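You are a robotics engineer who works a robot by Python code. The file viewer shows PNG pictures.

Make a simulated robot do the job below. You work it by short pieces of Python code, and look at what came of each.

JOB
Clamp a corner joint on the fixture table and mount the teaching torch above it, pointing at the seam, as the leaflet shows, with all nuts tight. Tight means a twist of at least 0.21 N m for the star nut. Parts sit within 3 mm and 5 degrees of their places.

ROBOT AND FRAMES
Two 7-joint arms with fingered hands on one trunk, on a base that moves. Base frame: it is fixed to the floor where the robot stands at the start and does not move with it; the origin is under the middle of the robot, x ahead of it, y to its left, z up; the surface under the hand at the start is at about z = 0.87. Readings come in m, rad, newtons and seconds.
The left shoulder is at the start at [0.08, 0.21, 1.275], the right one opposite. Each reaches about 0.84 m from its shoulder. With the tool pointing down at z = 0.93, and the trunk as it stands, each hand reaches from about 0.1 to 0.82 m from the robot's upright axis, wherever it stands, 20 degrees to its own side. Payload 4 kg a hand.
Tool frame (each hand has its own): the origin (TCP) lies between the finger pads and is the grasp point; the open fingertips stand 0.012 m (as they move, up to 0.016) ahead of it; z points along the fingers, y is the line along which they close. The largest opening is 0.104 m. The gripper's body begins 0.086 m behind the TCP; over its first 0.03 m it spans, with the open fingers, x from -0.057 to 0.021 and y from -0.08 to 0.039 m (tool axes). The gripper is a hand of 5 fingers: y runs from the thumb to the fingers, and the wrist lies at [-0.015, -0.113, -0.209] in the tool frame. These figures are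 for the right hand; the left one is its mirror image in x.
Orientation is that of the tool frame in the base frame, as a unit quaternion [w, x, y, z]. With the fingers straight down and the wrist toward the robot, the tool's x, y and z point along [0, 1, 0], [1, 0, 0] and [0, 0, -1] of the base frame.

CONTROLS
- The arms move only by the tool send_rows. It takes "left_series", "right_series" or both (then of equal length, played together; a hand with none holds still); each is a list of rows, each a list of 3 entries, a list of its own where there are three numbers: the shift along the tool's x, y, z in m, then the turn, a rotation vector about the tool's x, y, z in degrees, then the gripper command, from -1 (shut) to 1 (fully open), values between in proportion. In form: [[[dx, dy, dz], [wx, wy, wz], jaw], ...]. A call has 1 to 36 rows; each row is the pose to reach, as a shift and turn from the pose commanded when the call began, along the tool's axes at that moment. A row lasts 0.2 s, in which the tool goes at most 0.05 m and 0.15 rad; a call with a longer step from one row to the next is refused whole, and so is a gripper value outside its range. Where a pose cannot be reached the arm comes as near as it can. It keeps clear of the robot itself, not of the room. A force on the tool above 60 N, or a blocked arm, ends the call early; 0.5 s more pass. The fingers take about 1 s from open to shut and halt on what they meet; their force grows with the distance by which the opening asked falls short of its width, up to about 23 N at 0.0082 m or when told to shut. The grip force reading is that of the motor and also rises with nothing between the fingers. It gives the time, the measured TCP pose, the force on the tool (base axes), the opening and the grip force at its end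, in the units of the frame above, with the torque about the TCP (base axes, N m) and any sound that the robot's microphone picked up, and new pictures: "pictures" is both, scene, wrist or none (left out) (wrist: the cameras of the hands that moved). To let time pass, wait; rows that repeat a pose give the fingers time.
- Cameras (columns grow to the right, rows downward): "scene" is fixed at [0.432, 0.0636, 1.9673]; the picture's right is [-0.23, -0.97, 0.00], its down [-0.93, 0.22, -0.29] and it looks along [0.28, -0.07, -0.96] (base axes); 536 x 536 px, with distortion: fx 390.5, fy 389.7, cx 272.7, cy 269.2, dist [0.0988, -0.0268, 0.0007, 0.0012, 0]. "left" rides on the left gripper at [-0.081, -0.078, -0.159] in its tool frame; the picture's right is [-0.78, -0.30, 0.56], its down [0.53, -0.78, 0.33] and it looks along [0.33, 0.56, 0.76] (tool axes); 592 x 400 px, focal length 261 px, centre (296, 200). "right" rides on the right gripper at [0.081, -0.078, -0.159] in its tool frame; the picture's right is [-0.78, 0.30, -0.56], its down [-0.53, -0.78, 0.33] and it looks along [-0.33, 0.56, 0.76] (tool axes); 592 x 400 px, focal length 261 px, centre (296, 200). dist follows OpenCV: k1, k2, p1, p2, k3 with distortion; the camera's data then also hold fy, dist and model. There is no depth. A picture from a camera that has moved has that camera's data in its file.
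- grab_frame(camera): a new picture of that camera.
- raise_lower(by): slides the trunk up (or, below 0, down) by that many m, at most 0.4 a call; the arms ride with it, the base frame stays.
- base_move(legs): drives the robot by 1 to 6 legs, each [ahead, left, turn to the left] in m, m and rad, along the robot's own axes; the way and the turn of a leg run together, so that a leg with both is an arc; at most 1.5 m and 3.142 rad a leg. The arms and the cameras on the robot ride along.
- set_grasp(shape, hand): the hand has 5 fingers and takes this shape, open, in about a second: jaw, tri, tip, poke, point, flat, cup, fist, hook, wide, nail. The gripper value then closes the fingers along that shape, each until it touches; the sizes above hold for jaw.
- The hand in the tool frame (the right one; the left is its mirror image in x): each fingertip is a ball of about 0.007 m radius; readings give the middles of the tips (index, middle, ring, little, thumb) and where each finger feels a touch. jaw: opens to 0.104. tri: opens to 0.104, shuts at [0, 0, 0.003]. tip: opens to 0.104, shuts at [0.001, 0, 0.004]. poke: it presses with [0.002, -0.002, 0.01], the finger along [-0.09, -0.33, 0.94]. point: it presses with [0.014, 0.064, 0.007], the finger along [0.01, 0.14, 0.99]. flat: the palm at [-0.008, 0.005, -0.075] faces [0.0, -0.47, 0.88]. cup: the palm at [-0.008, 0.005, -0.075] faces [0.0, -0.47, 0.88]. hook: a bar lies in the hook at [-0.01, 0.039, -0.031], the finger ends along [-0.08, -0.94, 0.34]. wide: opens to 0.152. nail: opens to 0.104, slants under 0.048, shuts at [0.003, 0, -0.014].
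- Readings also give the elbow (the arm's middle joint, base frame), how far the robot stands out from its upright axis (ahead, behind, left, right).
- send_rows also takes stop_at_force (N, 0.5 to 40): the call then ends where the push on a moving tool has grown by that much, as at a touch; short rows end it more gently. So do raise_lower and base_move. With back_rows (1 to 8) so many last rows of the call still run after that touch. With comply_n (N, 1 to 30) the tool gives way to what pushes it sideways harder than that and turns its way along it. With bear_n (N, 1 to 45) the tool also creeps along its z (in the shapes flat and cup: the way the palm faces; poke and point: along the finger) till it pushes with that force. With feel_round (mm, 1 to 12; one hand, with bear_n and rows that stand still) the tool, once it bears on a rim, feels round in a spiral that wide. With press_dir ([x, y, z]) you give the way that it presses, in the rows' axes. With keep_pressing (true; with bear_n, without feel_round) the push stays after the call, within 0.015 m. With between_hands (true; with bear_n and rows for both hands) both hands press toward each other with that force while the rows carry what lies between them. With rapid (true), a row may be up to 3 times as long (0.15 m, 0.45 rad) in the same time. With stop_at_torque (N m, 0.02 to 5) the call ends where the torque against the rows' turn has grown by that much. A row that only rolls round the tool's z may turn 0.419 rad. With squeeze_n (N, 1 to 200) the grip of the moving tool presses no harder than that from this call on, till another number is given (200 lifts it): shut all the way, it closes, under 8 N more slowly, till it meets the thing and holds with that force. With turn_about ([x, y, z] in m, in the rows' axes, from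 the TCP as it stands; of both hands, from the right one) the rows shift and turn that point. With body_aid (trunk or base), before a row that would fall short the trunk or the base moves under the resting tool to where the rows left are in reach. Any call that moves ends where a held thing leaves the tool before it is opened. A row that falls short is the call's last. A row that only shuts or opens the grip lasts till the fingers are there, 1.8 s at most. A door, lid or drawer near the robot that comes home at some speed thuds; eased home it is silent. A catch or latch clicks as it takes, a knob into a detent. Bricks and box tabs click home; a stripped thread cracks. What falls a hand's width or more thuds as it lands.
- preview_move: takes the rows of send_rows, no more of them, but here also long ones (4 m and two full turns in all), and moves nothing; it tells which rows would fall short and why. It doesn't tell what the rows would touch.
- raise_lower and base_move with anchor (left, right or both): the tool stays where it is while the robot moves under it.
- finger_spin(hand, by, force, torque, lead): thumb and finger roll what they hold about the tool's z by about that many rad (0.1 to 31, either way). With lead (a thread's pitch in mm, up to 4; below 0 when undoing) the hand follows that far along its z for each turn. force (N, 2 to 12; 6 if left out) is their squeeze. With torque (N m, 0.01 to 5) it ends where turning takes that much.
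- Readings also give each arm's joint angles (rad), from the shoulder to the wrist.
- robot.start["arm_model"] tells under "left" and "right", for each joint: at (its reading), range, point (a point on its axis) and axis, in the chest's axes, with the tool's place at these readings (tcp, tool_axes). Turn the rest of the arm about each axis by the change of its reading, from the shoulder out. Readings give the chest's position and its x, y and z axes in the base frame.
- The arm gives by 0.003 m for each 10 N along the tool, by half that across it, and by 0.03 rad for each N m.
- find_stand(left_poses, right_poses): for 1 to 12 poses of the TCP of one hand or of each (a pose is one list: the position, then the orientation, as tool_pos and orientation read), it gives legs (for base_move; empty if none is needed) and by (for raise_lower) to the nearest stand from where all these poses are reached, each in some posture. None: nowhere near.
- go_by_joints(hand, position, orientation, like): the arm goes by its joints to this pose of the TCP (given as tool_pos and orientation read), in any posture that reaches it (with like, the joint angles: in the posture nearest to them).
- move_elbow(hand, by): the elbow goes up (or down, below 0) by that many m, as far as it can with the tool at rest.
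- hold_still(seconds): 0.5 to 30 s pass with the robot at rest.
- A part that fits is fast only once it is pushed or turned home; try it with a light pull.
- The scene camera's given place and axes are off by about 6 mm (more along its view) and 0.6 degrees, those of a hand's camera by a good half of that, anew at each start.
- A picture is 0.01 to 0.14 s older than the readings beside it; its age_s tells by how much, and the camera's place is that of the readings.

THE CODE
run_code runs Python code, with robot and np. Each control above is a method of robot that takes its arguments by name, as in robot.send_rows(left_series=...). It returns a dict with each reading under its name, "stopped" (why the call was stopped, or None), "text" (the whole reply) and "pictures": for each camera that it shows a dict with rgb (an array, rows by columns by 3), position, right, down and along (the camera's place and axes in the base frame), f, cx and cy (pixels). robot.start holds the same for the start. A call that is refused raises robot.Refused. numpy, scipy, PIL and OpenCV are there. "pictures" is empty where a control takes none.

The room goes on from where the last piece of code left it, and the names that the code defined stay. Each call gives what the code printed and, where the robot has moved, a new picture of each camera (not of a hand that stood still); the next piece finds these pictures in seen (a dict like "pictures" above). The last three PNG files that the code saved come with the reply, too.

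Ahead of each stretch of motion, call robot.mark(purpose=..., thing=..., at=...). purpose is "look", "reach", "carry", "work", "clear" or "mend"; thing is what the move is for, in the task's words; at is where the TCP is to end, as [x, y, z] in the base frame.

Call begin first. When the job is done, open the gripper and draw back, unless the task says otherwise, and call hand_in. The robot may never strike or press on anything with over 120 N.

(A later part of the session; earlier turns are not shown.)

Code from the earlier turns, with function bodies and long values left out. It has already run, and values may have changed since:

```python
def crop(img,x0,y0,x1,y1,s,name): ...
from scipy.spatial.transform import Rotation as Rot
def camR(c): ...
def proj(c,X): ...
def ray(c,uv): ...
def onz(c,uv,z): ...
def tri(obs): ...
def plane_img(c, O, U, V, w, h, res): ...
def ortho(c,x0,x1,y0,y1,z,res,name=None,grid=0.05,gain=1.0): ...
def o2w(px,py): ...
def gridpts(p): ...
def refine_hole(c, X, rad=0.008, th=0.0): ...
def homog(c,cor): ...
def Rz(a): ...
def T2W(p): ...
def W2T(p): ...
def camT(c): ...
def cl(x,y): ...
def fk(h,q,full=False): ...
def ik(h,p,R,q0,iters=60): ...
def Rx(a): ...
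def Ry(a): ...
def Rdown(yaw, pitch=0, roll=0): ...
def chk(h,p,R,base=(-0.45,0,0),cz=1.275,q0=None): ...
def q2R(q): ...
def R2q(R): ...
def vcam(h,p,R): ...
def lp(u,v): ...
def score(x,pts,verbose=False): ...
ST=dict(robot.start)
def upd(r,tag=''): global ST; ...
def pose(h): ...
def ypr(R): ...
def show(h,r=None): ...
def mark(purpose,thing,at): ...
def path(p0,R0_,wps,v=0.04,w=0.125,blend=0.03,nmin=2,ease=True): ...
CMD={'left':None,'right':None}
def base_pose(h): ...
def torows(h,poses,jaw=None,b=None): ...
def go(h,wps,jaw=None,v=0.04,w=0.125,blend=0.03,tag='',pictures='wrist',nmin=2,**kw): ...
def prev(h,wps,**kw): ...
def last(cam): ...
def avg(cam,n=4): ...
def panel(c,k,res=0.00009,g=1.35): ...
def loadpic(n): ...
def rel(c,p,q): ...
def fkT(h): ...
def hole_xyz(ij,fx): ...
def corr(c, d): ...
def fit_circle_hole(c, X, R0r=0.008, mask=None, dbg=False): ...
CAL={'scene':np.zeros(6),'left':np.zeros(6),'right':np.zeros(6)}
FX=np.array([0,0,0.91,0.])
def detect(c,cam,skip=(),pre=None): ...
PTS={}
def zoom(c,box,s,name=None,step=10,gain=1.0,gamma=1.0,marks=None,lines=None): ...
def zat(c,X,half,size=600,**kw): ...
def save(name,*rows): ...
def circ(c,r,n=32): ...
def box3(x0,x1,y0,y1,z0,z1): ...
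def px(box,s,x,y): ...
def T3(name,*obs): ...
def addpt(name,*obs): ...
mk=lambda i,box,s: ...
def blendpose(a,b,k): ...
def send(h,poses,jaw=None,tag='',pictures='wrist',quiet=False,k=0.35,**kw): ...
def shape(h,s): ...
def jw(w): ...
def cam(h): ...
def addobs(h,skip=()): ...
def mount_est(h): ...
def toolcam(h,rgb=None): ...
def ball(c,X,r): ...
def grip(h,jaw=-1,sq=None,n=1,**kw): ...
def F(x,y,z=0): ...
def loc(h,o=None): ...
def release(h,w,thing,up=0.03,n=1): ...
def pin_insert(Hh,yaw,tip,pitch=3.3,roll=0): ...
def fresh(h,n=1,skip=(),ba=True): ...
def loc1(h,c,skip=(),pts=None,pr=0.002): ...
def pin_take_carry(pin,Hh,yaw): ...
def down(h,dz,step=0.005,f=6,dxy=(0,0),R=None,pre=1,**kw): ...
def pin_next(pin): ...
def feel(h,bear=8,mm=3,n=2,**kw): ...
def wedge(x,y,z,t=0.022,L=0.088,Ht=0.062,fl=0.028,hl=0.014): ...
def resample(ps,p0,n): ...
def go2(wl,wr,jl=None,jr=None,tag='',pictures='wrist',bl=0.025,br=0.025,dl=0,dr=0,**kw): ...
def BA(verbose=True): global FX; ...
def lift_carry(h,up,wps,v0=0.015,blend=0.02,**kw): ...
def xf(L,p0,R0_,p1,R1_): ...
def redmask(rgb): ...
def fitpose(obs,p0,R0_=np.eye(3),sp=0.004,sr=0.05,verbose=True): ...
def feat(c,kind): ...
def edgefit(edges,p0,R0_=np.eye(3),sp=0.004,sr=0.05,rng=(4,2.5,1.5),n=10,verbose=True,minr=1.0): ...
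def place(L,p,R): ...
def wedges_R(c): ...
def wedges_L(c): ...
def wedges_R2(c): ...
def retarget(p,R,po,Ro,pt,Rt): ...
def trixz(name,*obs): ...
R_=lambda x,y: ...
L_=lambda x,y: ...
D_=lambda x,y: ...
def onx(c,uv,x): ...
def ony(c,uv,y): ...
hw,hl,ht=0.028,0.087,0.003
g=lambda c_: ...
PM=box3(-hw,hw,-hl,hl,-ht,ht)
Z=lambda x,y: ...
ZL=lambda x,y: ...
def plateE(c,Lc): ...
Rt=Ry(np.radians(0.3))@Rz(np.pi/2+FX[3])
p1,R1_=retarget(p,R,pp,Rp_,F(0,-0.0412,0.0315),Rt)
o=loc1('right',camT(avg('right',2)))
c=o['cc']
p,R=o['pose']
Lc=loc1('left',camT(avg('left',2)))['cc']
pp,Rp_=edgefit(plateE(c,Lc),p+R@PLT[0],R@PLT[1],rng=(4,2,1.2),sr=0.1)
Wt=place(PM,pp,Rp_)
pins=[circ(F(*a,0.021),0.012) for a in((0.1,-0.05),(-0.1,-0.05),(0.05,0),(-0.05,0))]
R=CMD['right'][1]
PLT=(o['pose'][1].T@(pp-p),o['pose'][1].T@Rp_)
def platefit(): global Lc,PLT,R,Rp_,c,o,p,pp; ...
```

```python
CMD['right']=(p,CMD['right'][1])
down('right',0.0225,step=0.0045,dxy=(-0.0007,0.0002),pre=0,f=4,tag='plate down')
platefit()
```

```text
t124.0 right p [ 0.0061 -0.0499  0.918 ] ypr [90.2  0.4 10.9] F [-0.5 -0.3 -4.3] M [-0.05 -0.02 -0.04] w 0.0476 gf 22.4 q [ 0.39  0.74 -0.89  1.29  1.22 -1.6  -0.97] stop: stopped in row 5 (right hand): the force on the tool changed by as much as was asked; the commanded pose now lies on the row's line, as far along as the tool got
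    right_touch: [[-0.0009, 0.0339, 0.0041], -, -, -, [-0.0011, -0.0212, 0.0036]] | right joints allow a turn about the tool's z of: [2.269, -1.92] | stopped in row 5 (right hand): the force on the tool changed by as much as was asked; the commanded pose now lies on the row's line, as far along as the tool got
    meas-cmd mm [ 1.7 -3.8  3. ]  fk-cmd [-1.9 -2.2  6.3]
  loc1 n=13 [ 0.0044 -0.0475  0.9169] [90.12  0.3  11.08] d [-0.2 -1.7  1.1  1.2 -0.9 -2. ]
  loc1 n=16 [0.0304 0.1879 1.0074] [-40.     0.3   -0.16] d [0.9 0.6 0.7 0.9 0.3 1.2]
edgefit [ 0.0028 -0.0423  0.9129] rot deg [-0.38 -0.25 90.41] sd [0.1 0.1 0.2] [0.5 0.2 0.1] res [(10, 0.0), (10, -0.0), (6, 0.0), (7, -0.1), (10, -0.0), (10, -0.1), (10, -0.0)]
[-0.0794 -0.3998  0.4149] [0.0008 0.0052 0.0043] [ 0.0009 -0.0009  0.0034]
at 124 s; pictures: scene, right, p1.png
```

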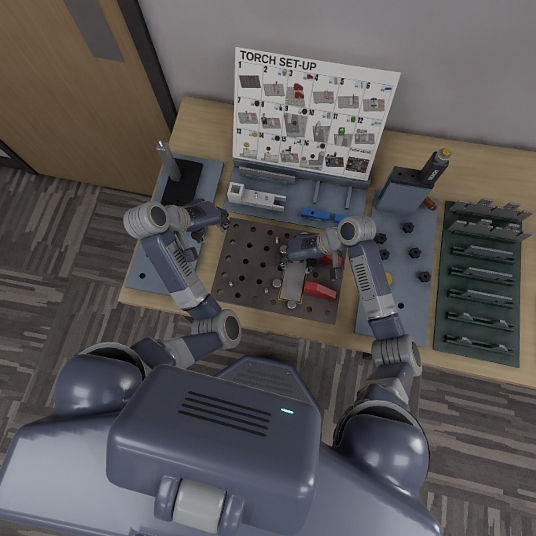

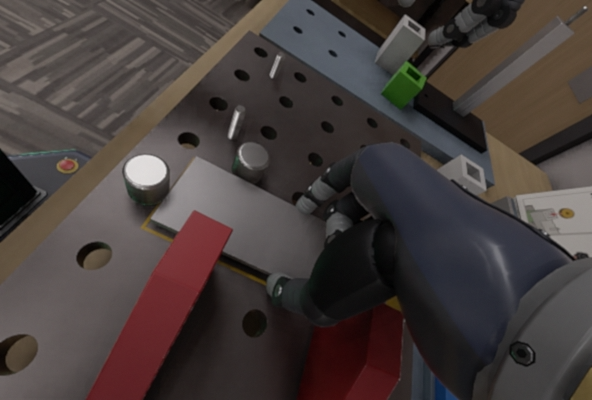

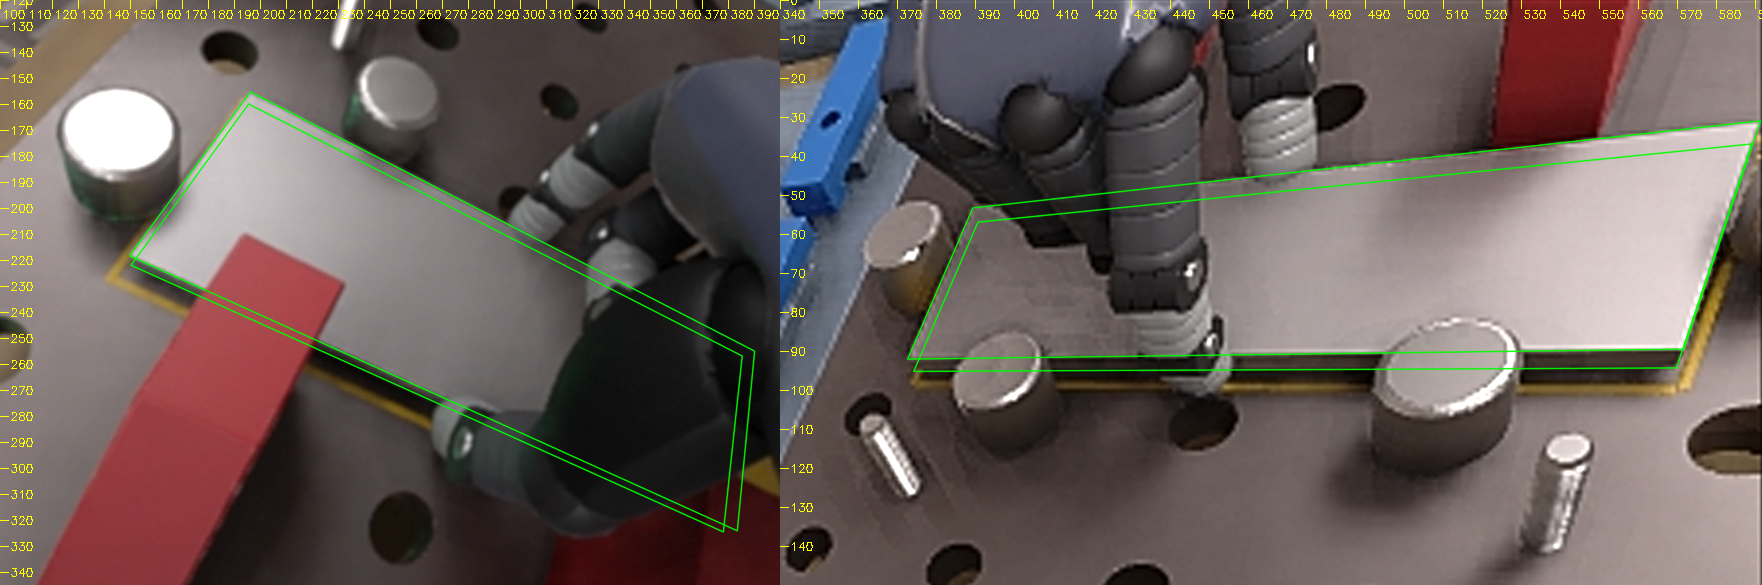

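```python
CMD['right']=(p,CMD['right'][1]); R=CMD['right'][1]
send('right',[(p+[0,0.0015,0],R),(p+[0,0.003,0],R)],pictures='none')
p,R=base_pose('right'); mark('clear','flat plate',p+[0,0,0.08])
send('right',[(p,R)]*2,jaw=[jw(0.053),jw(0.066)],tag='plate set')
platefit()
```

```text
t124.7 right p [ 0.0055 -0.047   0.9195] ypr [90.   0.4 10.9] F [-0.8 -2.  -3.2] M [-0.08  0.01 -0.02] w 0.0469 gf 22.8 q [ 0.39  0.74 -0.89  1.28  1.22 -1.59 -0.96] stop: None
    right_touch: [[-0.0014, 0.0348, 0.0037], -, -, -, [-0.0012, -0.0218, 0.0033]] | right joints allow a turn about the tool's z of: [2.269, -1.92]
    meas-cmd mm [ 1.1 -2.5  2.6]  fk-cmd [-1.3 -2.   4.6]
t127.3 right p [ 0.0065 -0.0456  0.9184] ypr [90.2  0.4 10.9] F [-0.6  0.5  1.4] M [-0.06 -0.01 -0.01] w 0.0681 gf 0.0 q [ 0.38  0.74 -0.88  1.28  1.22 -1.59 -0.97] stop: None
    left_mean force: [-0.01, -0.17, 0.04] | right_mean force: [-0.42, -0.32, -0.31] | right_touch: [-, -, -, -, [-0.0063, -0.0448, 0.0117]] | right joints allow a turn about the tool's z of: [2.269, -1.92]
    meas-cmd mm [ 1.7 -0.2  0.6]  fk-cmd [-1.5  0.4  3.4]
  loc1 n=13 [ 0.005  -0.0439  0.9168] [90.09  0.43 11.05] d [-1.7 -1.1  1.   0.5 -1.  -1. ]
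  loc1 n=14 [0.0301 0.1879 1.0077] [-40.     0.32  -0.16] d [0.9 0.5 0.6 0.9 0.1 1.3]
edgefit [ 0.0029 -0.0404  0.9091] rot deg [ 0.33 -0.16 89.95] sd [0.1 0.2 0.2] [0.5 0.2 0.1] res [(10, 0.0), (10, 0.0), (6, -0.0), (6, -0.0), (10, -0.0), (9, 0.0), (10, -0.0)]
[ 0.3102  0.1115 -0.0511] [0.0006 0.0034 0.008 ] [ 0.001   0.001  -0.0003]
at 127 s; pictures: scene, right, p1.png
```

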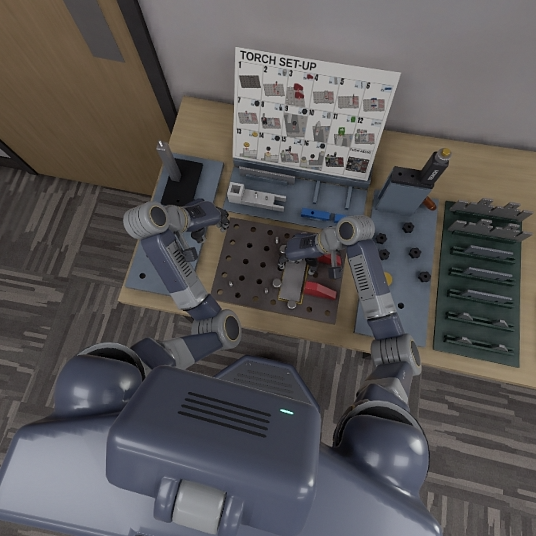

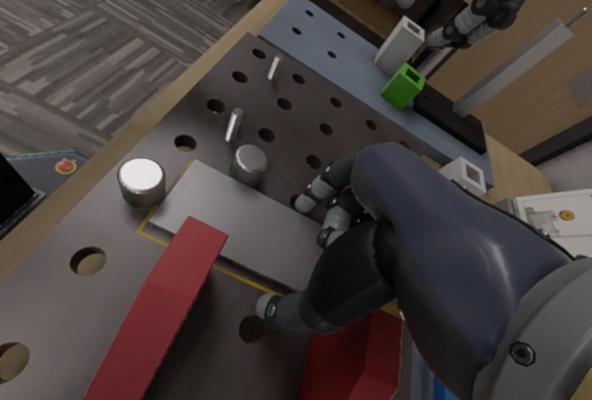

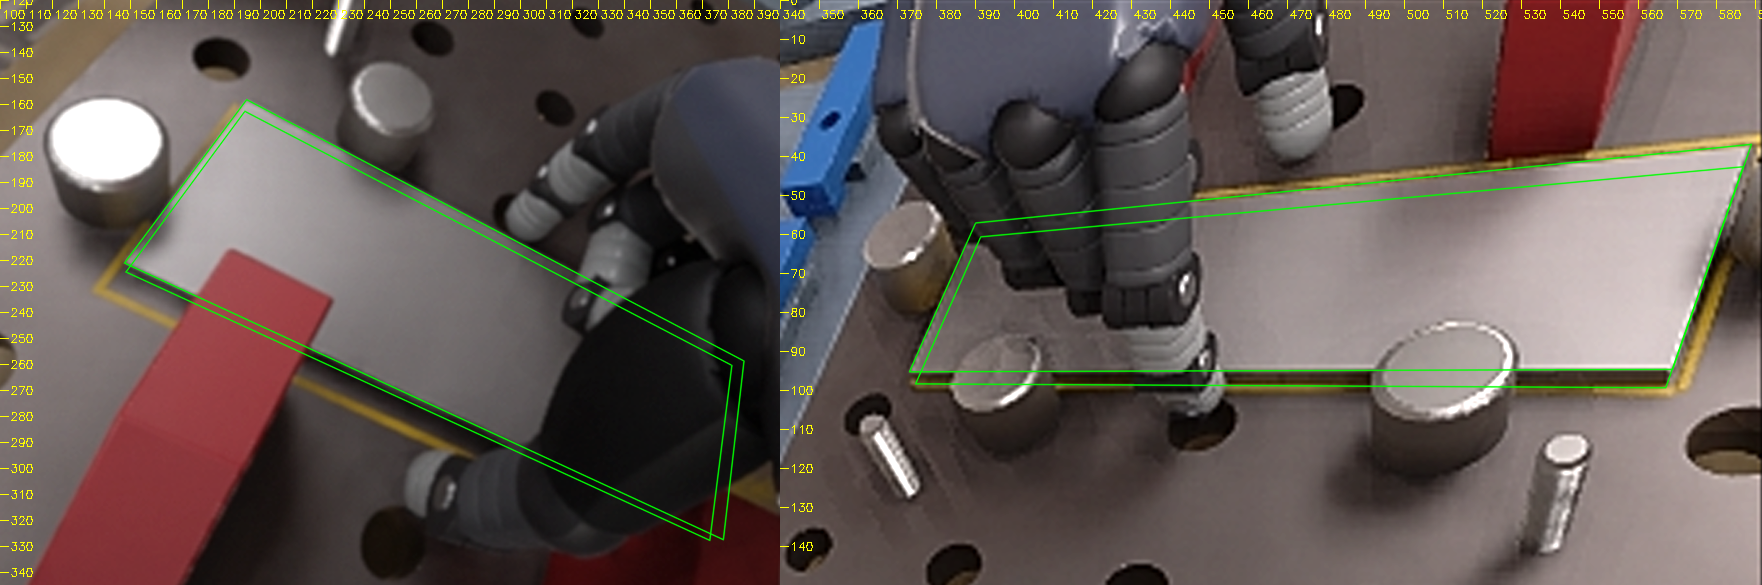

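```python
CMD['right']=(0.5*(p+CMD['right'][0]),CMD['right'][1]); p,R=base_pose('right')
UP=np.array([0.298,0.099,0.8785])
g=np.array([0.2975,0.099,0.893]); Rg=Rdown(0,7)
mark('reach','upright plate',g)
go2([(np.array([0.2,0.125,0.995]),Rdown(-8,7)),(g+[-0.012,0,0.06],Rg),(g+[-0.002,0,0.03],Rg)],[(p+[0.003,0,0.055],Rdown(90,0,6)),(p+[0.005,-0.02,0.11],Rdown(87,0,0)),(np.array([0.03,-0.25,1.035]),Rdown(60))],jl=jw(0.02),br=0.02,bl=0.02,tag='upright hover')
cl=camT(avg('left',3)); c=corr(cl,CAL['left']); UM=box3(-0.003,0.003,-0.087,0.087,-0.0205,0.0205); print(ST['left_fingertips'])
Rc=loc1('right',camT(avg('right',3)))['cc']
save('p1.png',zoom(c,(200,100,480,360),5,lines=place(UM,UP,np.eye(3))+[ ],gain=1.3,marks=[PTS['cl1'],PTS['cl2']]))
```

```text
t130.4 left p [0.2958 0.0979 0.9223] ypr [-0.1  6.9 -0.3] F [-0.4 -0.3 -0.2] M [ 0.02  0.01 -0.01] w 0.0174 gf 0.0 q [-0.41  1.03  0.76  0.68 -0.59 -0.79 -0.05] stop: None
    left joints allow a turn about the tool's z of: [0.873, -0.698] | right joints allow a turn about the tool's z of: [1.745, -2.443]
    meas-cmd mm [ 0.3 -1.1 -0.7]
t130.4 right p [ 0.0313 -0.2478  1.0363] ypr [60.   0.   0.2] F [ 0.1 -0.9 -0.1] M [ 0.01  0.   -0.01] w 0.0681 gf 0.1 q [ 0.84  0.79 -0.67  1.63  1.14 -1.79 -0.77] stop: None
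    left joints allow a turn about the tool's z of: [0.873, -0.698] | right joints allow a turn about the tool's z of: [1.745, -2.443]
    meas-cmd mm [1.3 2.2 1.3]
[[-0.0087, 0.0165, 0.004], [0.0092, 0.0173, 0.0043], [0.0249, -0.0067, -0.0545], [0.0357, -0.0073, -0.0618], [0.0, -0.0181, 0.003]]
  loc1 n=14 [ 0.0311 -0.2473  1.034 ] [60.04 -0.1   0.25] d [ 1.2 -0.7  0.4  0.8  0.1 -0.7]
at 130 s; pictures: scene, right, left, p1.png
```

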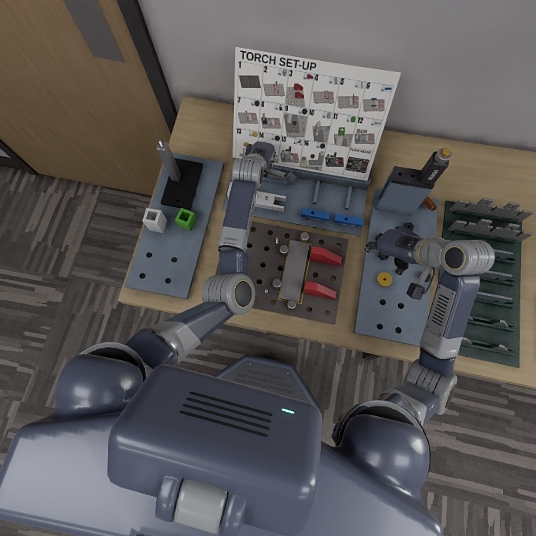

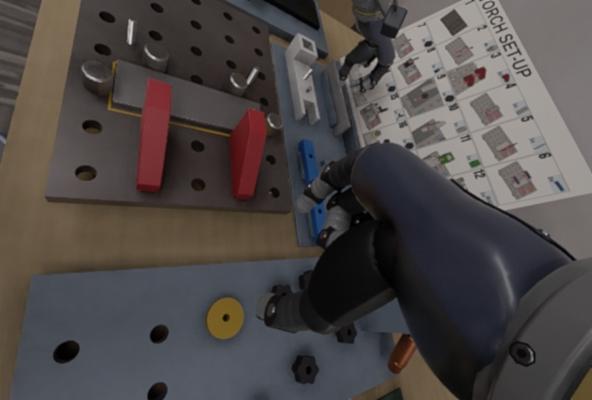

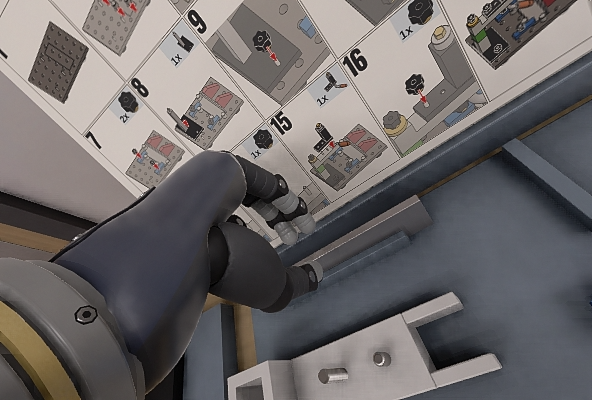

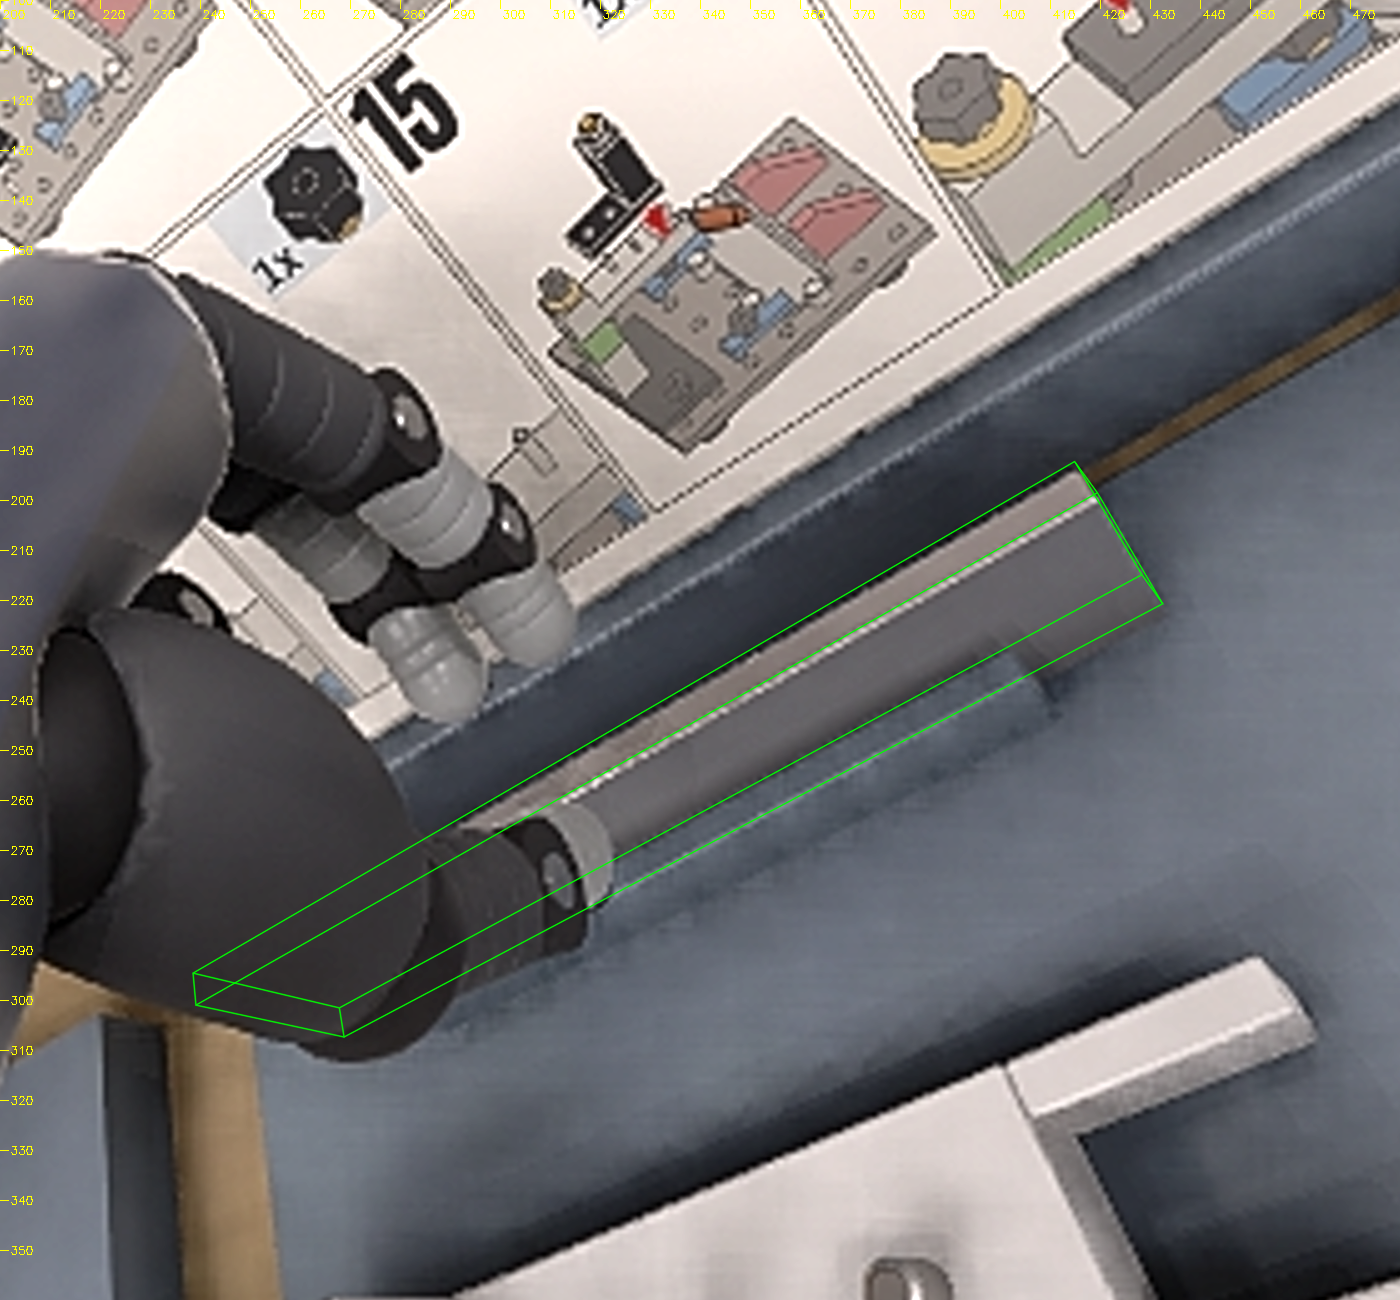

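```python
pc_,Rc_=loc('left',dict(cc=c)); print(pc_,CMD['left'][0])
CMD['left']=(0.5*(pc_+CMD['left'][0]),CMD['left'][1])
g=np.array([0.2968,0.0985,0.8925]); p,R=base_pose('left')
ps=[(p+(g-p)*k/6,Rg) for k in range(1,7)]
r=send('left',ps,stop_at_force=3,pictures='none')
if r['stopped'] is None:
    grip('left',-1,sq=200,tag='upright grip')
c=cam('left'); Rc=loc1('right',camT(avg('right',3)))['cc']
save('p1.png',[zoom(c,(240,140,460,320),4,lines=place(UM,UP,np.eye(3)),gain=1.3),zoom(Rc,(310,20,430,140),6,gain=1.8)])
```

```text
[0.2955 0.0982 0.9219] [0.2956 0.0986 0.9228]
t132.0 left p [0.2963 0.0976 0.8944] ypr [-0.1  6.9 -0.3] F [ 0.3 -0.9  0.5] M [-0.03 -0.03 -0.01] w 0.0174 gf 0.1 q [-0.38  1.01  0.75  0.6  -0.6  -0.71 -0.02] stop: None
    left joints allow a turn about the tool's z of: [0.698, -0.698]
    meas-cmd mm [-0.5 -0.9  1.9]  fk-cmd [-3.8 -1.1  3.3]
t133.3 left p [0.2963 0.0981 0.8942] ypr [ 0.   7.1 -0.2] F [-0.1  0.  -0.1] M [-0.02  0.02  0.07] w 0.0001 gf 23.4 q [-0.39  1.    0.75  0.6  -0.61 -0.7  -0.01] stop: None
    left_mean force: [0.26, -0.07, 0.24] | left_touch: [[-0.0109, 0.0031, 0.0045], [0.0048, 0.0028, 0.0027], -, -, [-0.0011, -0.0031, 0.0038]] | right_mean force: [0.1, 0.12, -0.14] | left joints allow a turn about the tool's z of: [0.698, -0.698]
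    meas-cmd mm [-0.3 -0.1  1. ]  fk-cmd [-3.2  0.2  3. ]
    tips [[-0.0101, 0.0078, 0.0058], [0.0054, 0.0073, 0.0031], [0.0253, -0.0068, -0.059], [0.0359, -0.0083, -0.0651], [-0.0006, -0.0072, 0.0032]]
  loc1 n=16 [ 0.0311 -0.2473  1.0341] [60.01 -0.09  0.24] d [ 1.1 -0.7  0.4  1.  -0.2 -0.8]
at 133 s; pictures: scene, left, p1.png
```

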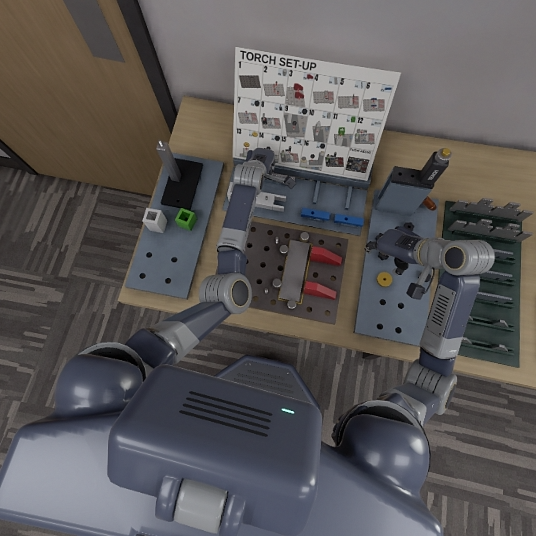

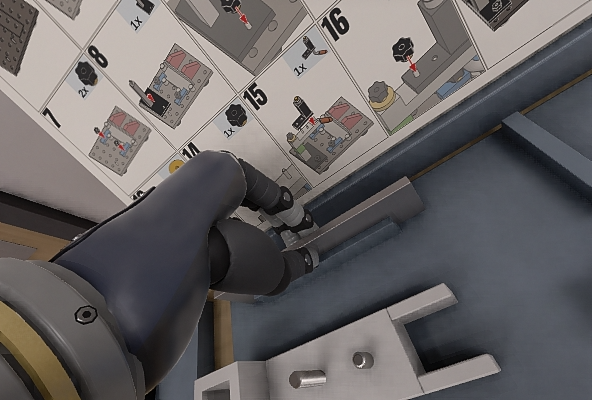

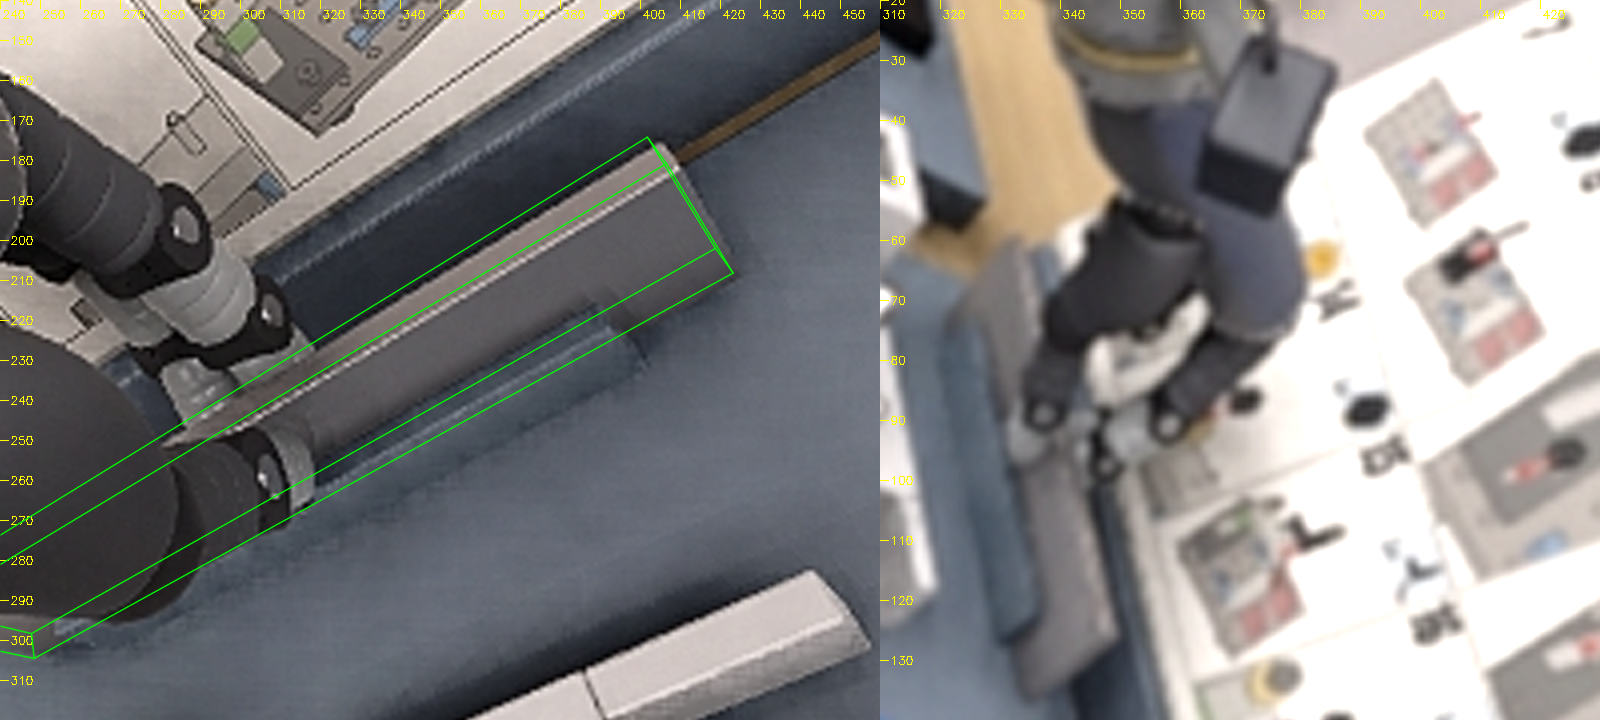

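```python
p,R=base_pose('left'); Rt=Rdown(-90,6); hov=F(0,-0.064,0.062)
mark('carry','upright plate',F(0,-0.073,0.036))
wps=[(p+[-0.005,0,0.05],R),(np.array([0.24,0.08,1.0]),Rdown(-12,7)),(np.array([0.04,-0.03,1.025]),Rdown(-82,6)),(hov+[0,0.008,0.03],Rt),(hov,Rt)]
lift_carry('left',0.028,wps,tag='upright over')
o=loc1('left',camT(avg('left',3))); c=o['cc']; p,R=o['pose']; Rc=loc1('right',camT(avg('right',3)))['cc']; print(ST['left_fingertips'])
UPT=(Rg.T@(np.array([0.2972,0.098,0.8785])-np.array([0.2965,0.0985,0.8935])),Rg.T)
Wt=place(UM,p+R@UPT[0],R@UPT[1])
save('p1.png',[zoom(c,(200,130,480,340),3.4,lines=Wt,gain=1.3)[:700],zoom(Rc,(100,30,290,170),5,gain=1.8,lines=Wt)])
```

```text
t137.8 left p [ 0.0014 -0.0649  0.9678] ypr [-89.7   6.   -0.2] F [ 0.   0.4 -3. ] M [-0.02  0.02  0.02] w 0.0001 gf 23.1 q [-0.83  0.69  0.74  1.47  0.3  -1.84 -1.28] stop: None
    left_touch: [[-0.0086, 0.0041, 0.0037], [0.01, 0.0057, 0.0041], -, -, [0.0002, -0.0024, 0.0033]] | left joints allow a turn about the tool's z of: [2.443, -4.189]
    meas-cmd mm [-0.5 -0.8 -0.6]  fk-cmd [-2.9  0.5  1.4]
  loc1 n=5 [ 0.0015 -0.0658  0.9685] [-89.73   6.    -0.15] d [ 0.  -0.4  0.3  0.8 -0.   0.3]
  loc1 n=11 [ 0.0311 -0.2478  1.0337] [60.03 -0.07  0.27] d [ 1.1 -0.7  0.6  0.6  0.1 -0.9]
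[[-0.0091, 0.0085, 0.0047], [0.0109, 0.0091, 0.0043], [0.0248, -0.0039, -0.0659], [0.0369, -0.0059, -0.0708], [0.0021, -0.0063, 0.0034]]
at 138 s; pictures: scene, left, p1.png
```

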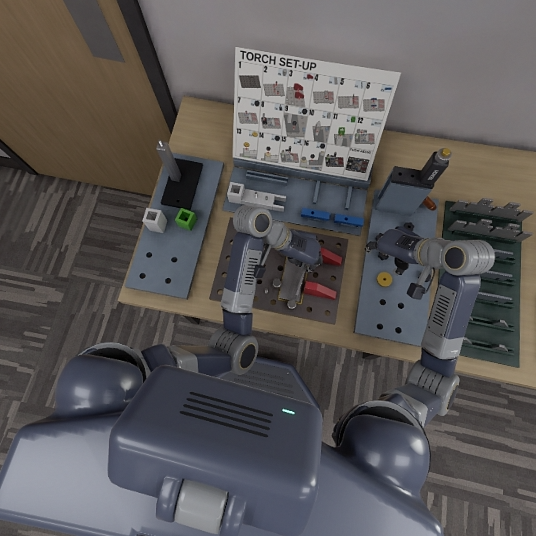

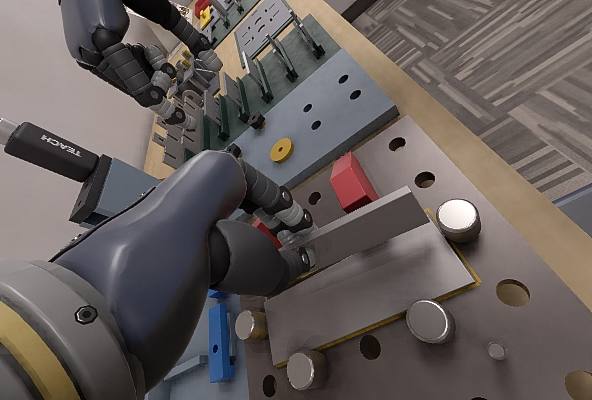

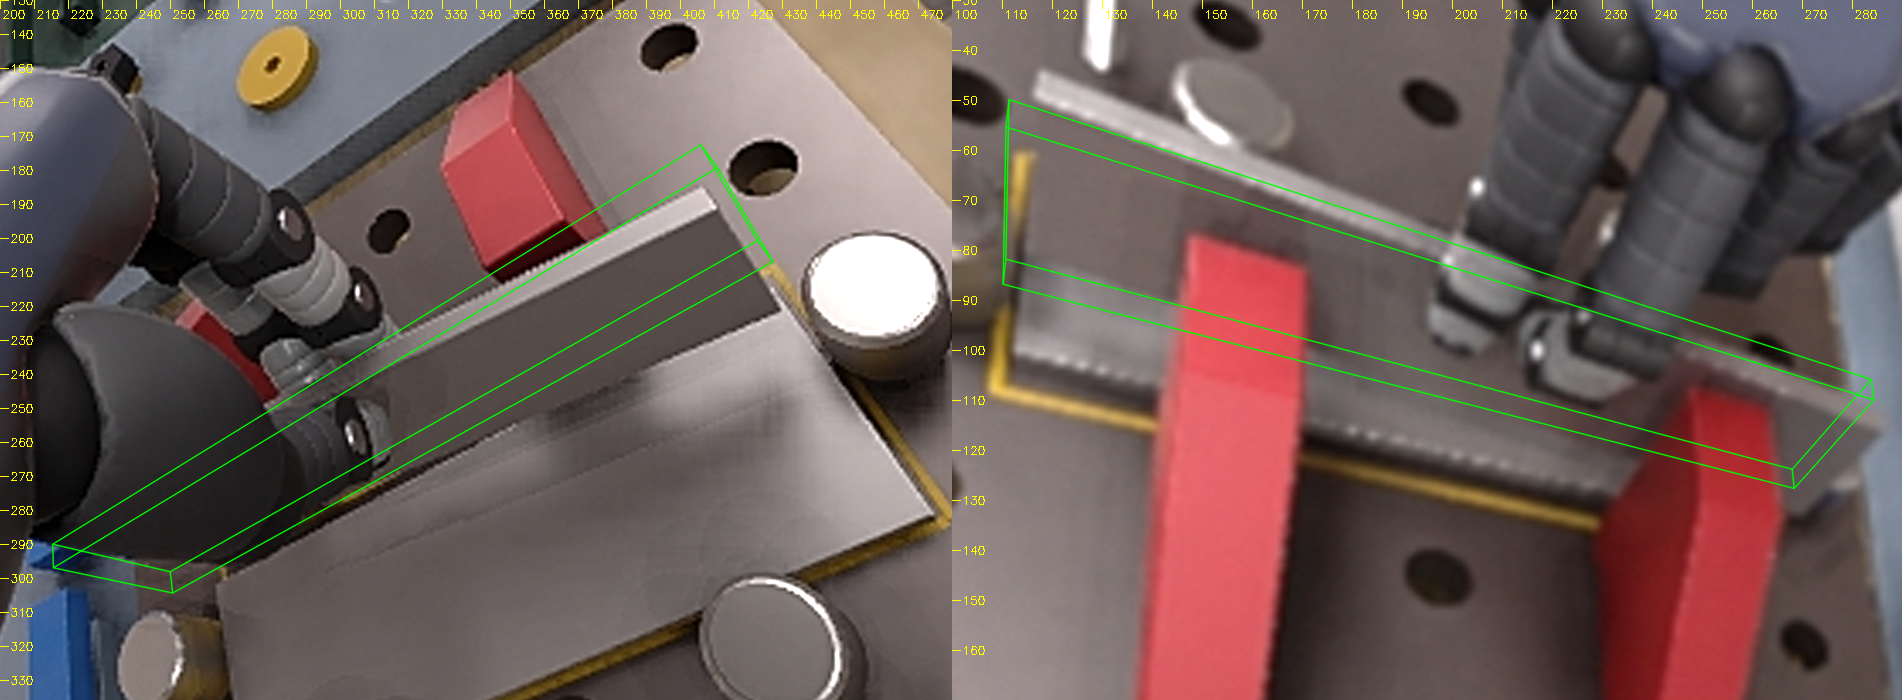

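```python
Z=lambda x,y:px((200,130),3.4,x,y); ZR=lambda x,y:px((100,30),5,x-952,y)
a,b_,h_=0.003,0.087,0.0205
pu,Ru=fitpose([(c,[-a,-b_,h_],Z(718,206)),(c,[a,-b_,h_],Z(704,187)),(c,[-a,-b_,-h_],Z(782,308)),(Rc,[-a,-b_,h_],ZR(1038,70)),(Rc,[a,-b_,h_],ZR(1033,98)),(Rc,[a,b_,h_],ZR(1880,430)),(Rc,[a,b_,-h_],ZR(1800,515))],p+R@UPT[0],R@UPT[1],sr=0.2)
def upE(c,Rc): return [(c,'gray',[-a,-b_,h_],[-a,-0.035,h_]),(c,'gray',[a,-b_,h_],[a,-0.02,h_]),(c,'gray',[-a,-b_,-h_],[-a,-0.03,-h_]),(c,'gray',[-a,-b_,-h_],[-a,-b_,h_]),(Rc,'gray',[a,-b_,h_],[a,-0.025,h_]),(Rc,'gray',[-a,-0.05,h_],[-a,-0.025,h_]),(Rc,'gray',[a,b_,h_],[a,b_,-h_*0.6]),(Rc,'gray',[-a,0.05,h_],[-a,b_,h_])]
pu,Ru=edgefit(upE(c,Rc),pu,Ru,rng=(2,1.5,1.2),sr=0.1)
print(Rot.from_matrix(Ru@Rz(np.pi/2)).as_rotvec(degrees=True),R.T@(pu-p))
Wt=place(UM,pu,Ru)
save('p1.png',[zoom(c,(200,130,480,340),3.4,lines=Wt,gain=1.3)[:700],zoom(Rc,(100,30,290,170),5,gain=1.8,lines=Wt)])
```

```text
fit [ 0.0041 -0.0651  0.9528] rot deg [  2.67   3.88 -94.87] res [ 0.1  0.9  0.2 -0.8  0.1 -0.4  0.3  0.2  0.  -0.1  0.4  0.7 -0.  -0.8]
edgefit [ 0.0042 -0.0654  0.9543] rot deg [  4.52   4.25 -95.24] sd [0.1 0.1 0.2] [0.2 0.2 0.1] res [(10, -0.1), (10, 0.1), (10, 0.0), (10, -0.0), (10, -0.2), (10, 0.2), (9, 0.0), (9, -0.0)]
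[ 5.5171 -0.1714 -5.3146] [ 0.0027 -0.0019  0.0141]
at 138 s; pictures: p1.png
```

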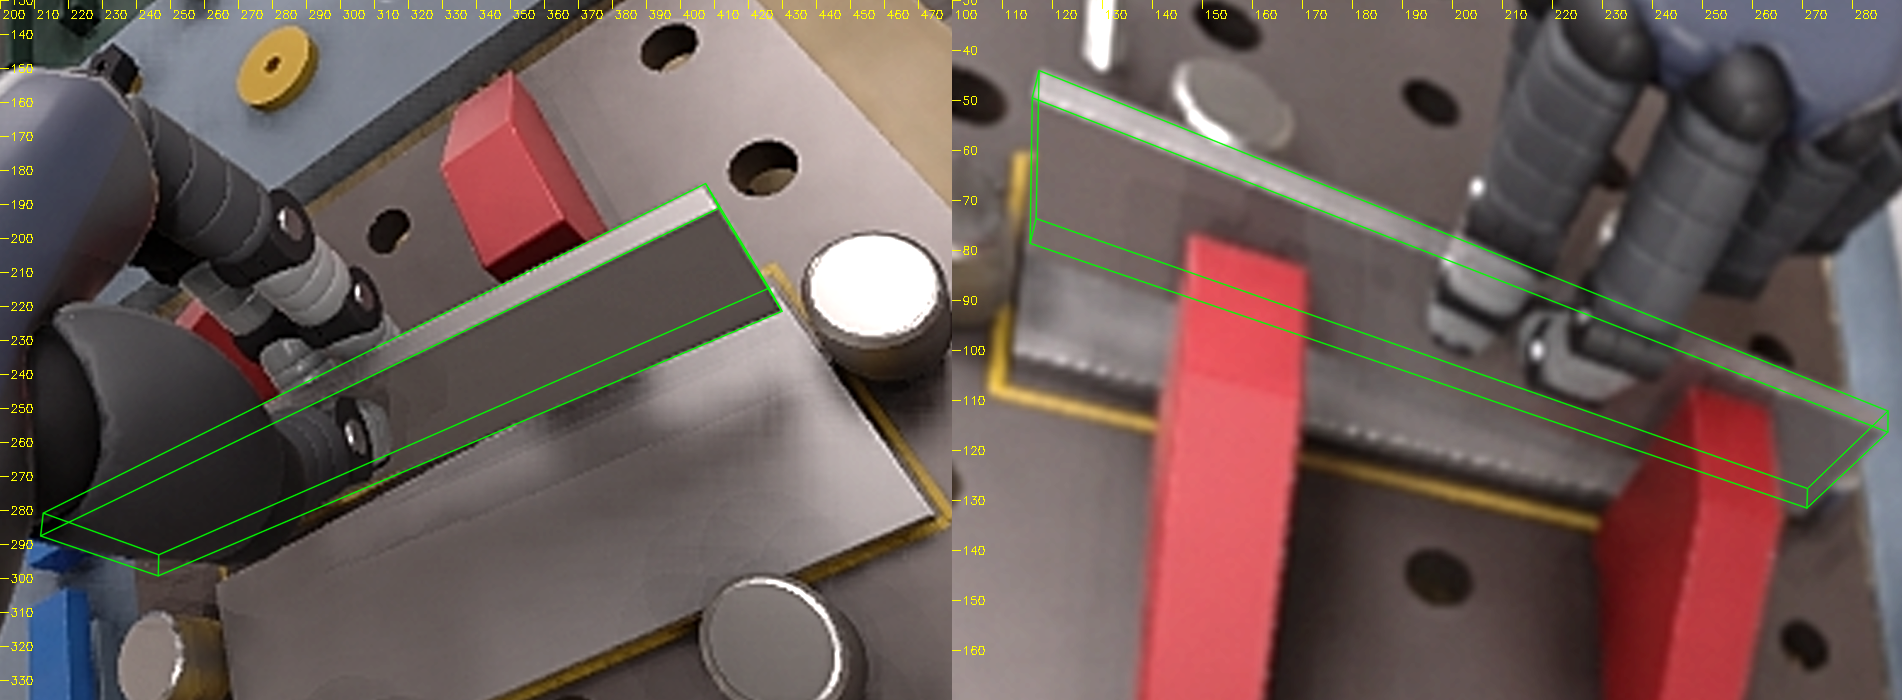

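```python
h_=0.020; UM=box3(-a,a,-b_,b_,-h_,h_)
pu,Ru=edgefit(upE(c,Rc)+[(Rc,'gray',[a,b_,-h_],[a,0.077,-h_])],pu,Ru,rng=(2.5,1.5,1.2),sr=0.1)
print(Rot.from_matrix(Ru@Rz(np.pi/2)).as_rotvec(degrees=True),R.T@(pu-p))
UPT=(R.T@(pu-p),R.T@Ru)
CMD['left']=(0.5*(p+CMD['left'][0]),CMD['left'][1])
p1,R1_=retarget(p,R,pu,Ru,F(0,-0.0705,0.020+0.011),Rz(-np.pi/2+FX[3])); print(p1,ypr(R1_))
go('left',[(p1+[0,0.003,0.012],R1_),(p1,R1_)],v=0.012,w=0.06,blend=0.004,tag='upright low')
def upfit():
    global o,c,p,R,Rc,pu,Ru,UPT
    o=loc1('left',camT(avg('left',3))); c=o['cc']; p,R=o['pose']; Rc=loc1('right',camT(avg('right',3)))['cc']
    pu,Ru=edgefit(upE(c,Rc),p+R@UPT[0],R@UPT[1],rng=(3,1.5,1.2),sr=0.1); UPT=(R.T@(pu-p),R.T@Ru)
    print(Rot.from_matrix(Ru@Rz(np.pi/2)).as_rotvec(degrees=True),UPT[0],pu-F(0,-0.0725,0.02))
    Wt=place(UM,pu,Ru)
    save('p1.png',[zoom(c,(280,140,480,300),4.4,lines=Wt,gain=1.3)[:700],zoom(Rc,(100,30,290,170),5,gain=1.8,lines=Wt)],[zoom(c,(280,140,480,300),4.4,gain=1.5)[:700],zoom(Rc,(100,30,290,170),5,gain=2.0)])
upfit()
```

```text
edgefit [ 0.0043 -0.0651  0.9549] rot deg [  5.39   4.89 -95.21] sd [0.1 0.1 0.2] [0.2 0.2 0.1] res [(10, -0.0), (10, 0.1), (10, -0.1), (10, -0.0), (10, -0.1), (10, 0.1), (10, 0.2), (9, -0.1), (4, -0.6)]
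[ 6.4576 -0.3131 -5.3135] [ 0.0028 -0.0021  0.0134]
[-0.0008 -0.0701  0.951 ] [-84.3701  12.4327  -0.8018]
t139.4 left p [-0.     -0.0701  0.9502] ypr [-84.5  12.3  -0.7] F [ 0.9 -0.3 -3.6] M [ 0.03  0.03 -0.04] w 0.0001 gf 22.8 q [-0.89  0.6   0.86  1.5   0.4  -1.73 -1.27] stop: None
    left_touch: [[-0.0096, 0.0028, 0.0038], [0.0099, 0.005, 0.0037], -, -, [0.0003, -0.0023, 0.0041]] | left joints allow a turn about the tool's z of: [2.443, -4.363]
    meas-cmd mm [ 0.8  0.  -0.8]  fk-cmd [-2.6  1.7  1.3]
  loc1 n=5 [-0.0015 -0.0705  0.9507] [-84.56  12.28  -0.71] d [ 1.3 -2.2  0.2  0.1 -0.1  0.6]
  loc1 n=10 [ 0.0313 -0.2481  1.0336] [60.04 -0.07  0.31] d [ 1.1 -0.   1.   1.9 -0.8 -0.8]
edgefit [ 0.0001 -0.0705  0.9365] rot deg [ -1.9    0.5  -89.66] sd [0.1 0.2 0.2] [0.3 0.2 0.1] res [(10, 0.0), (10, -0.0), (10, 0.1), (10, -0.1), (7, -0.1), (5, 0.0), (7, 0.3), (9, 0.2)]
[-0.8911  1.5275  0.3305] [ 0.0018 -0.0028  0.0139] [-0.0018  0.0021  0.0101]
at 139 s; pictures: scene, left, p1.png
```

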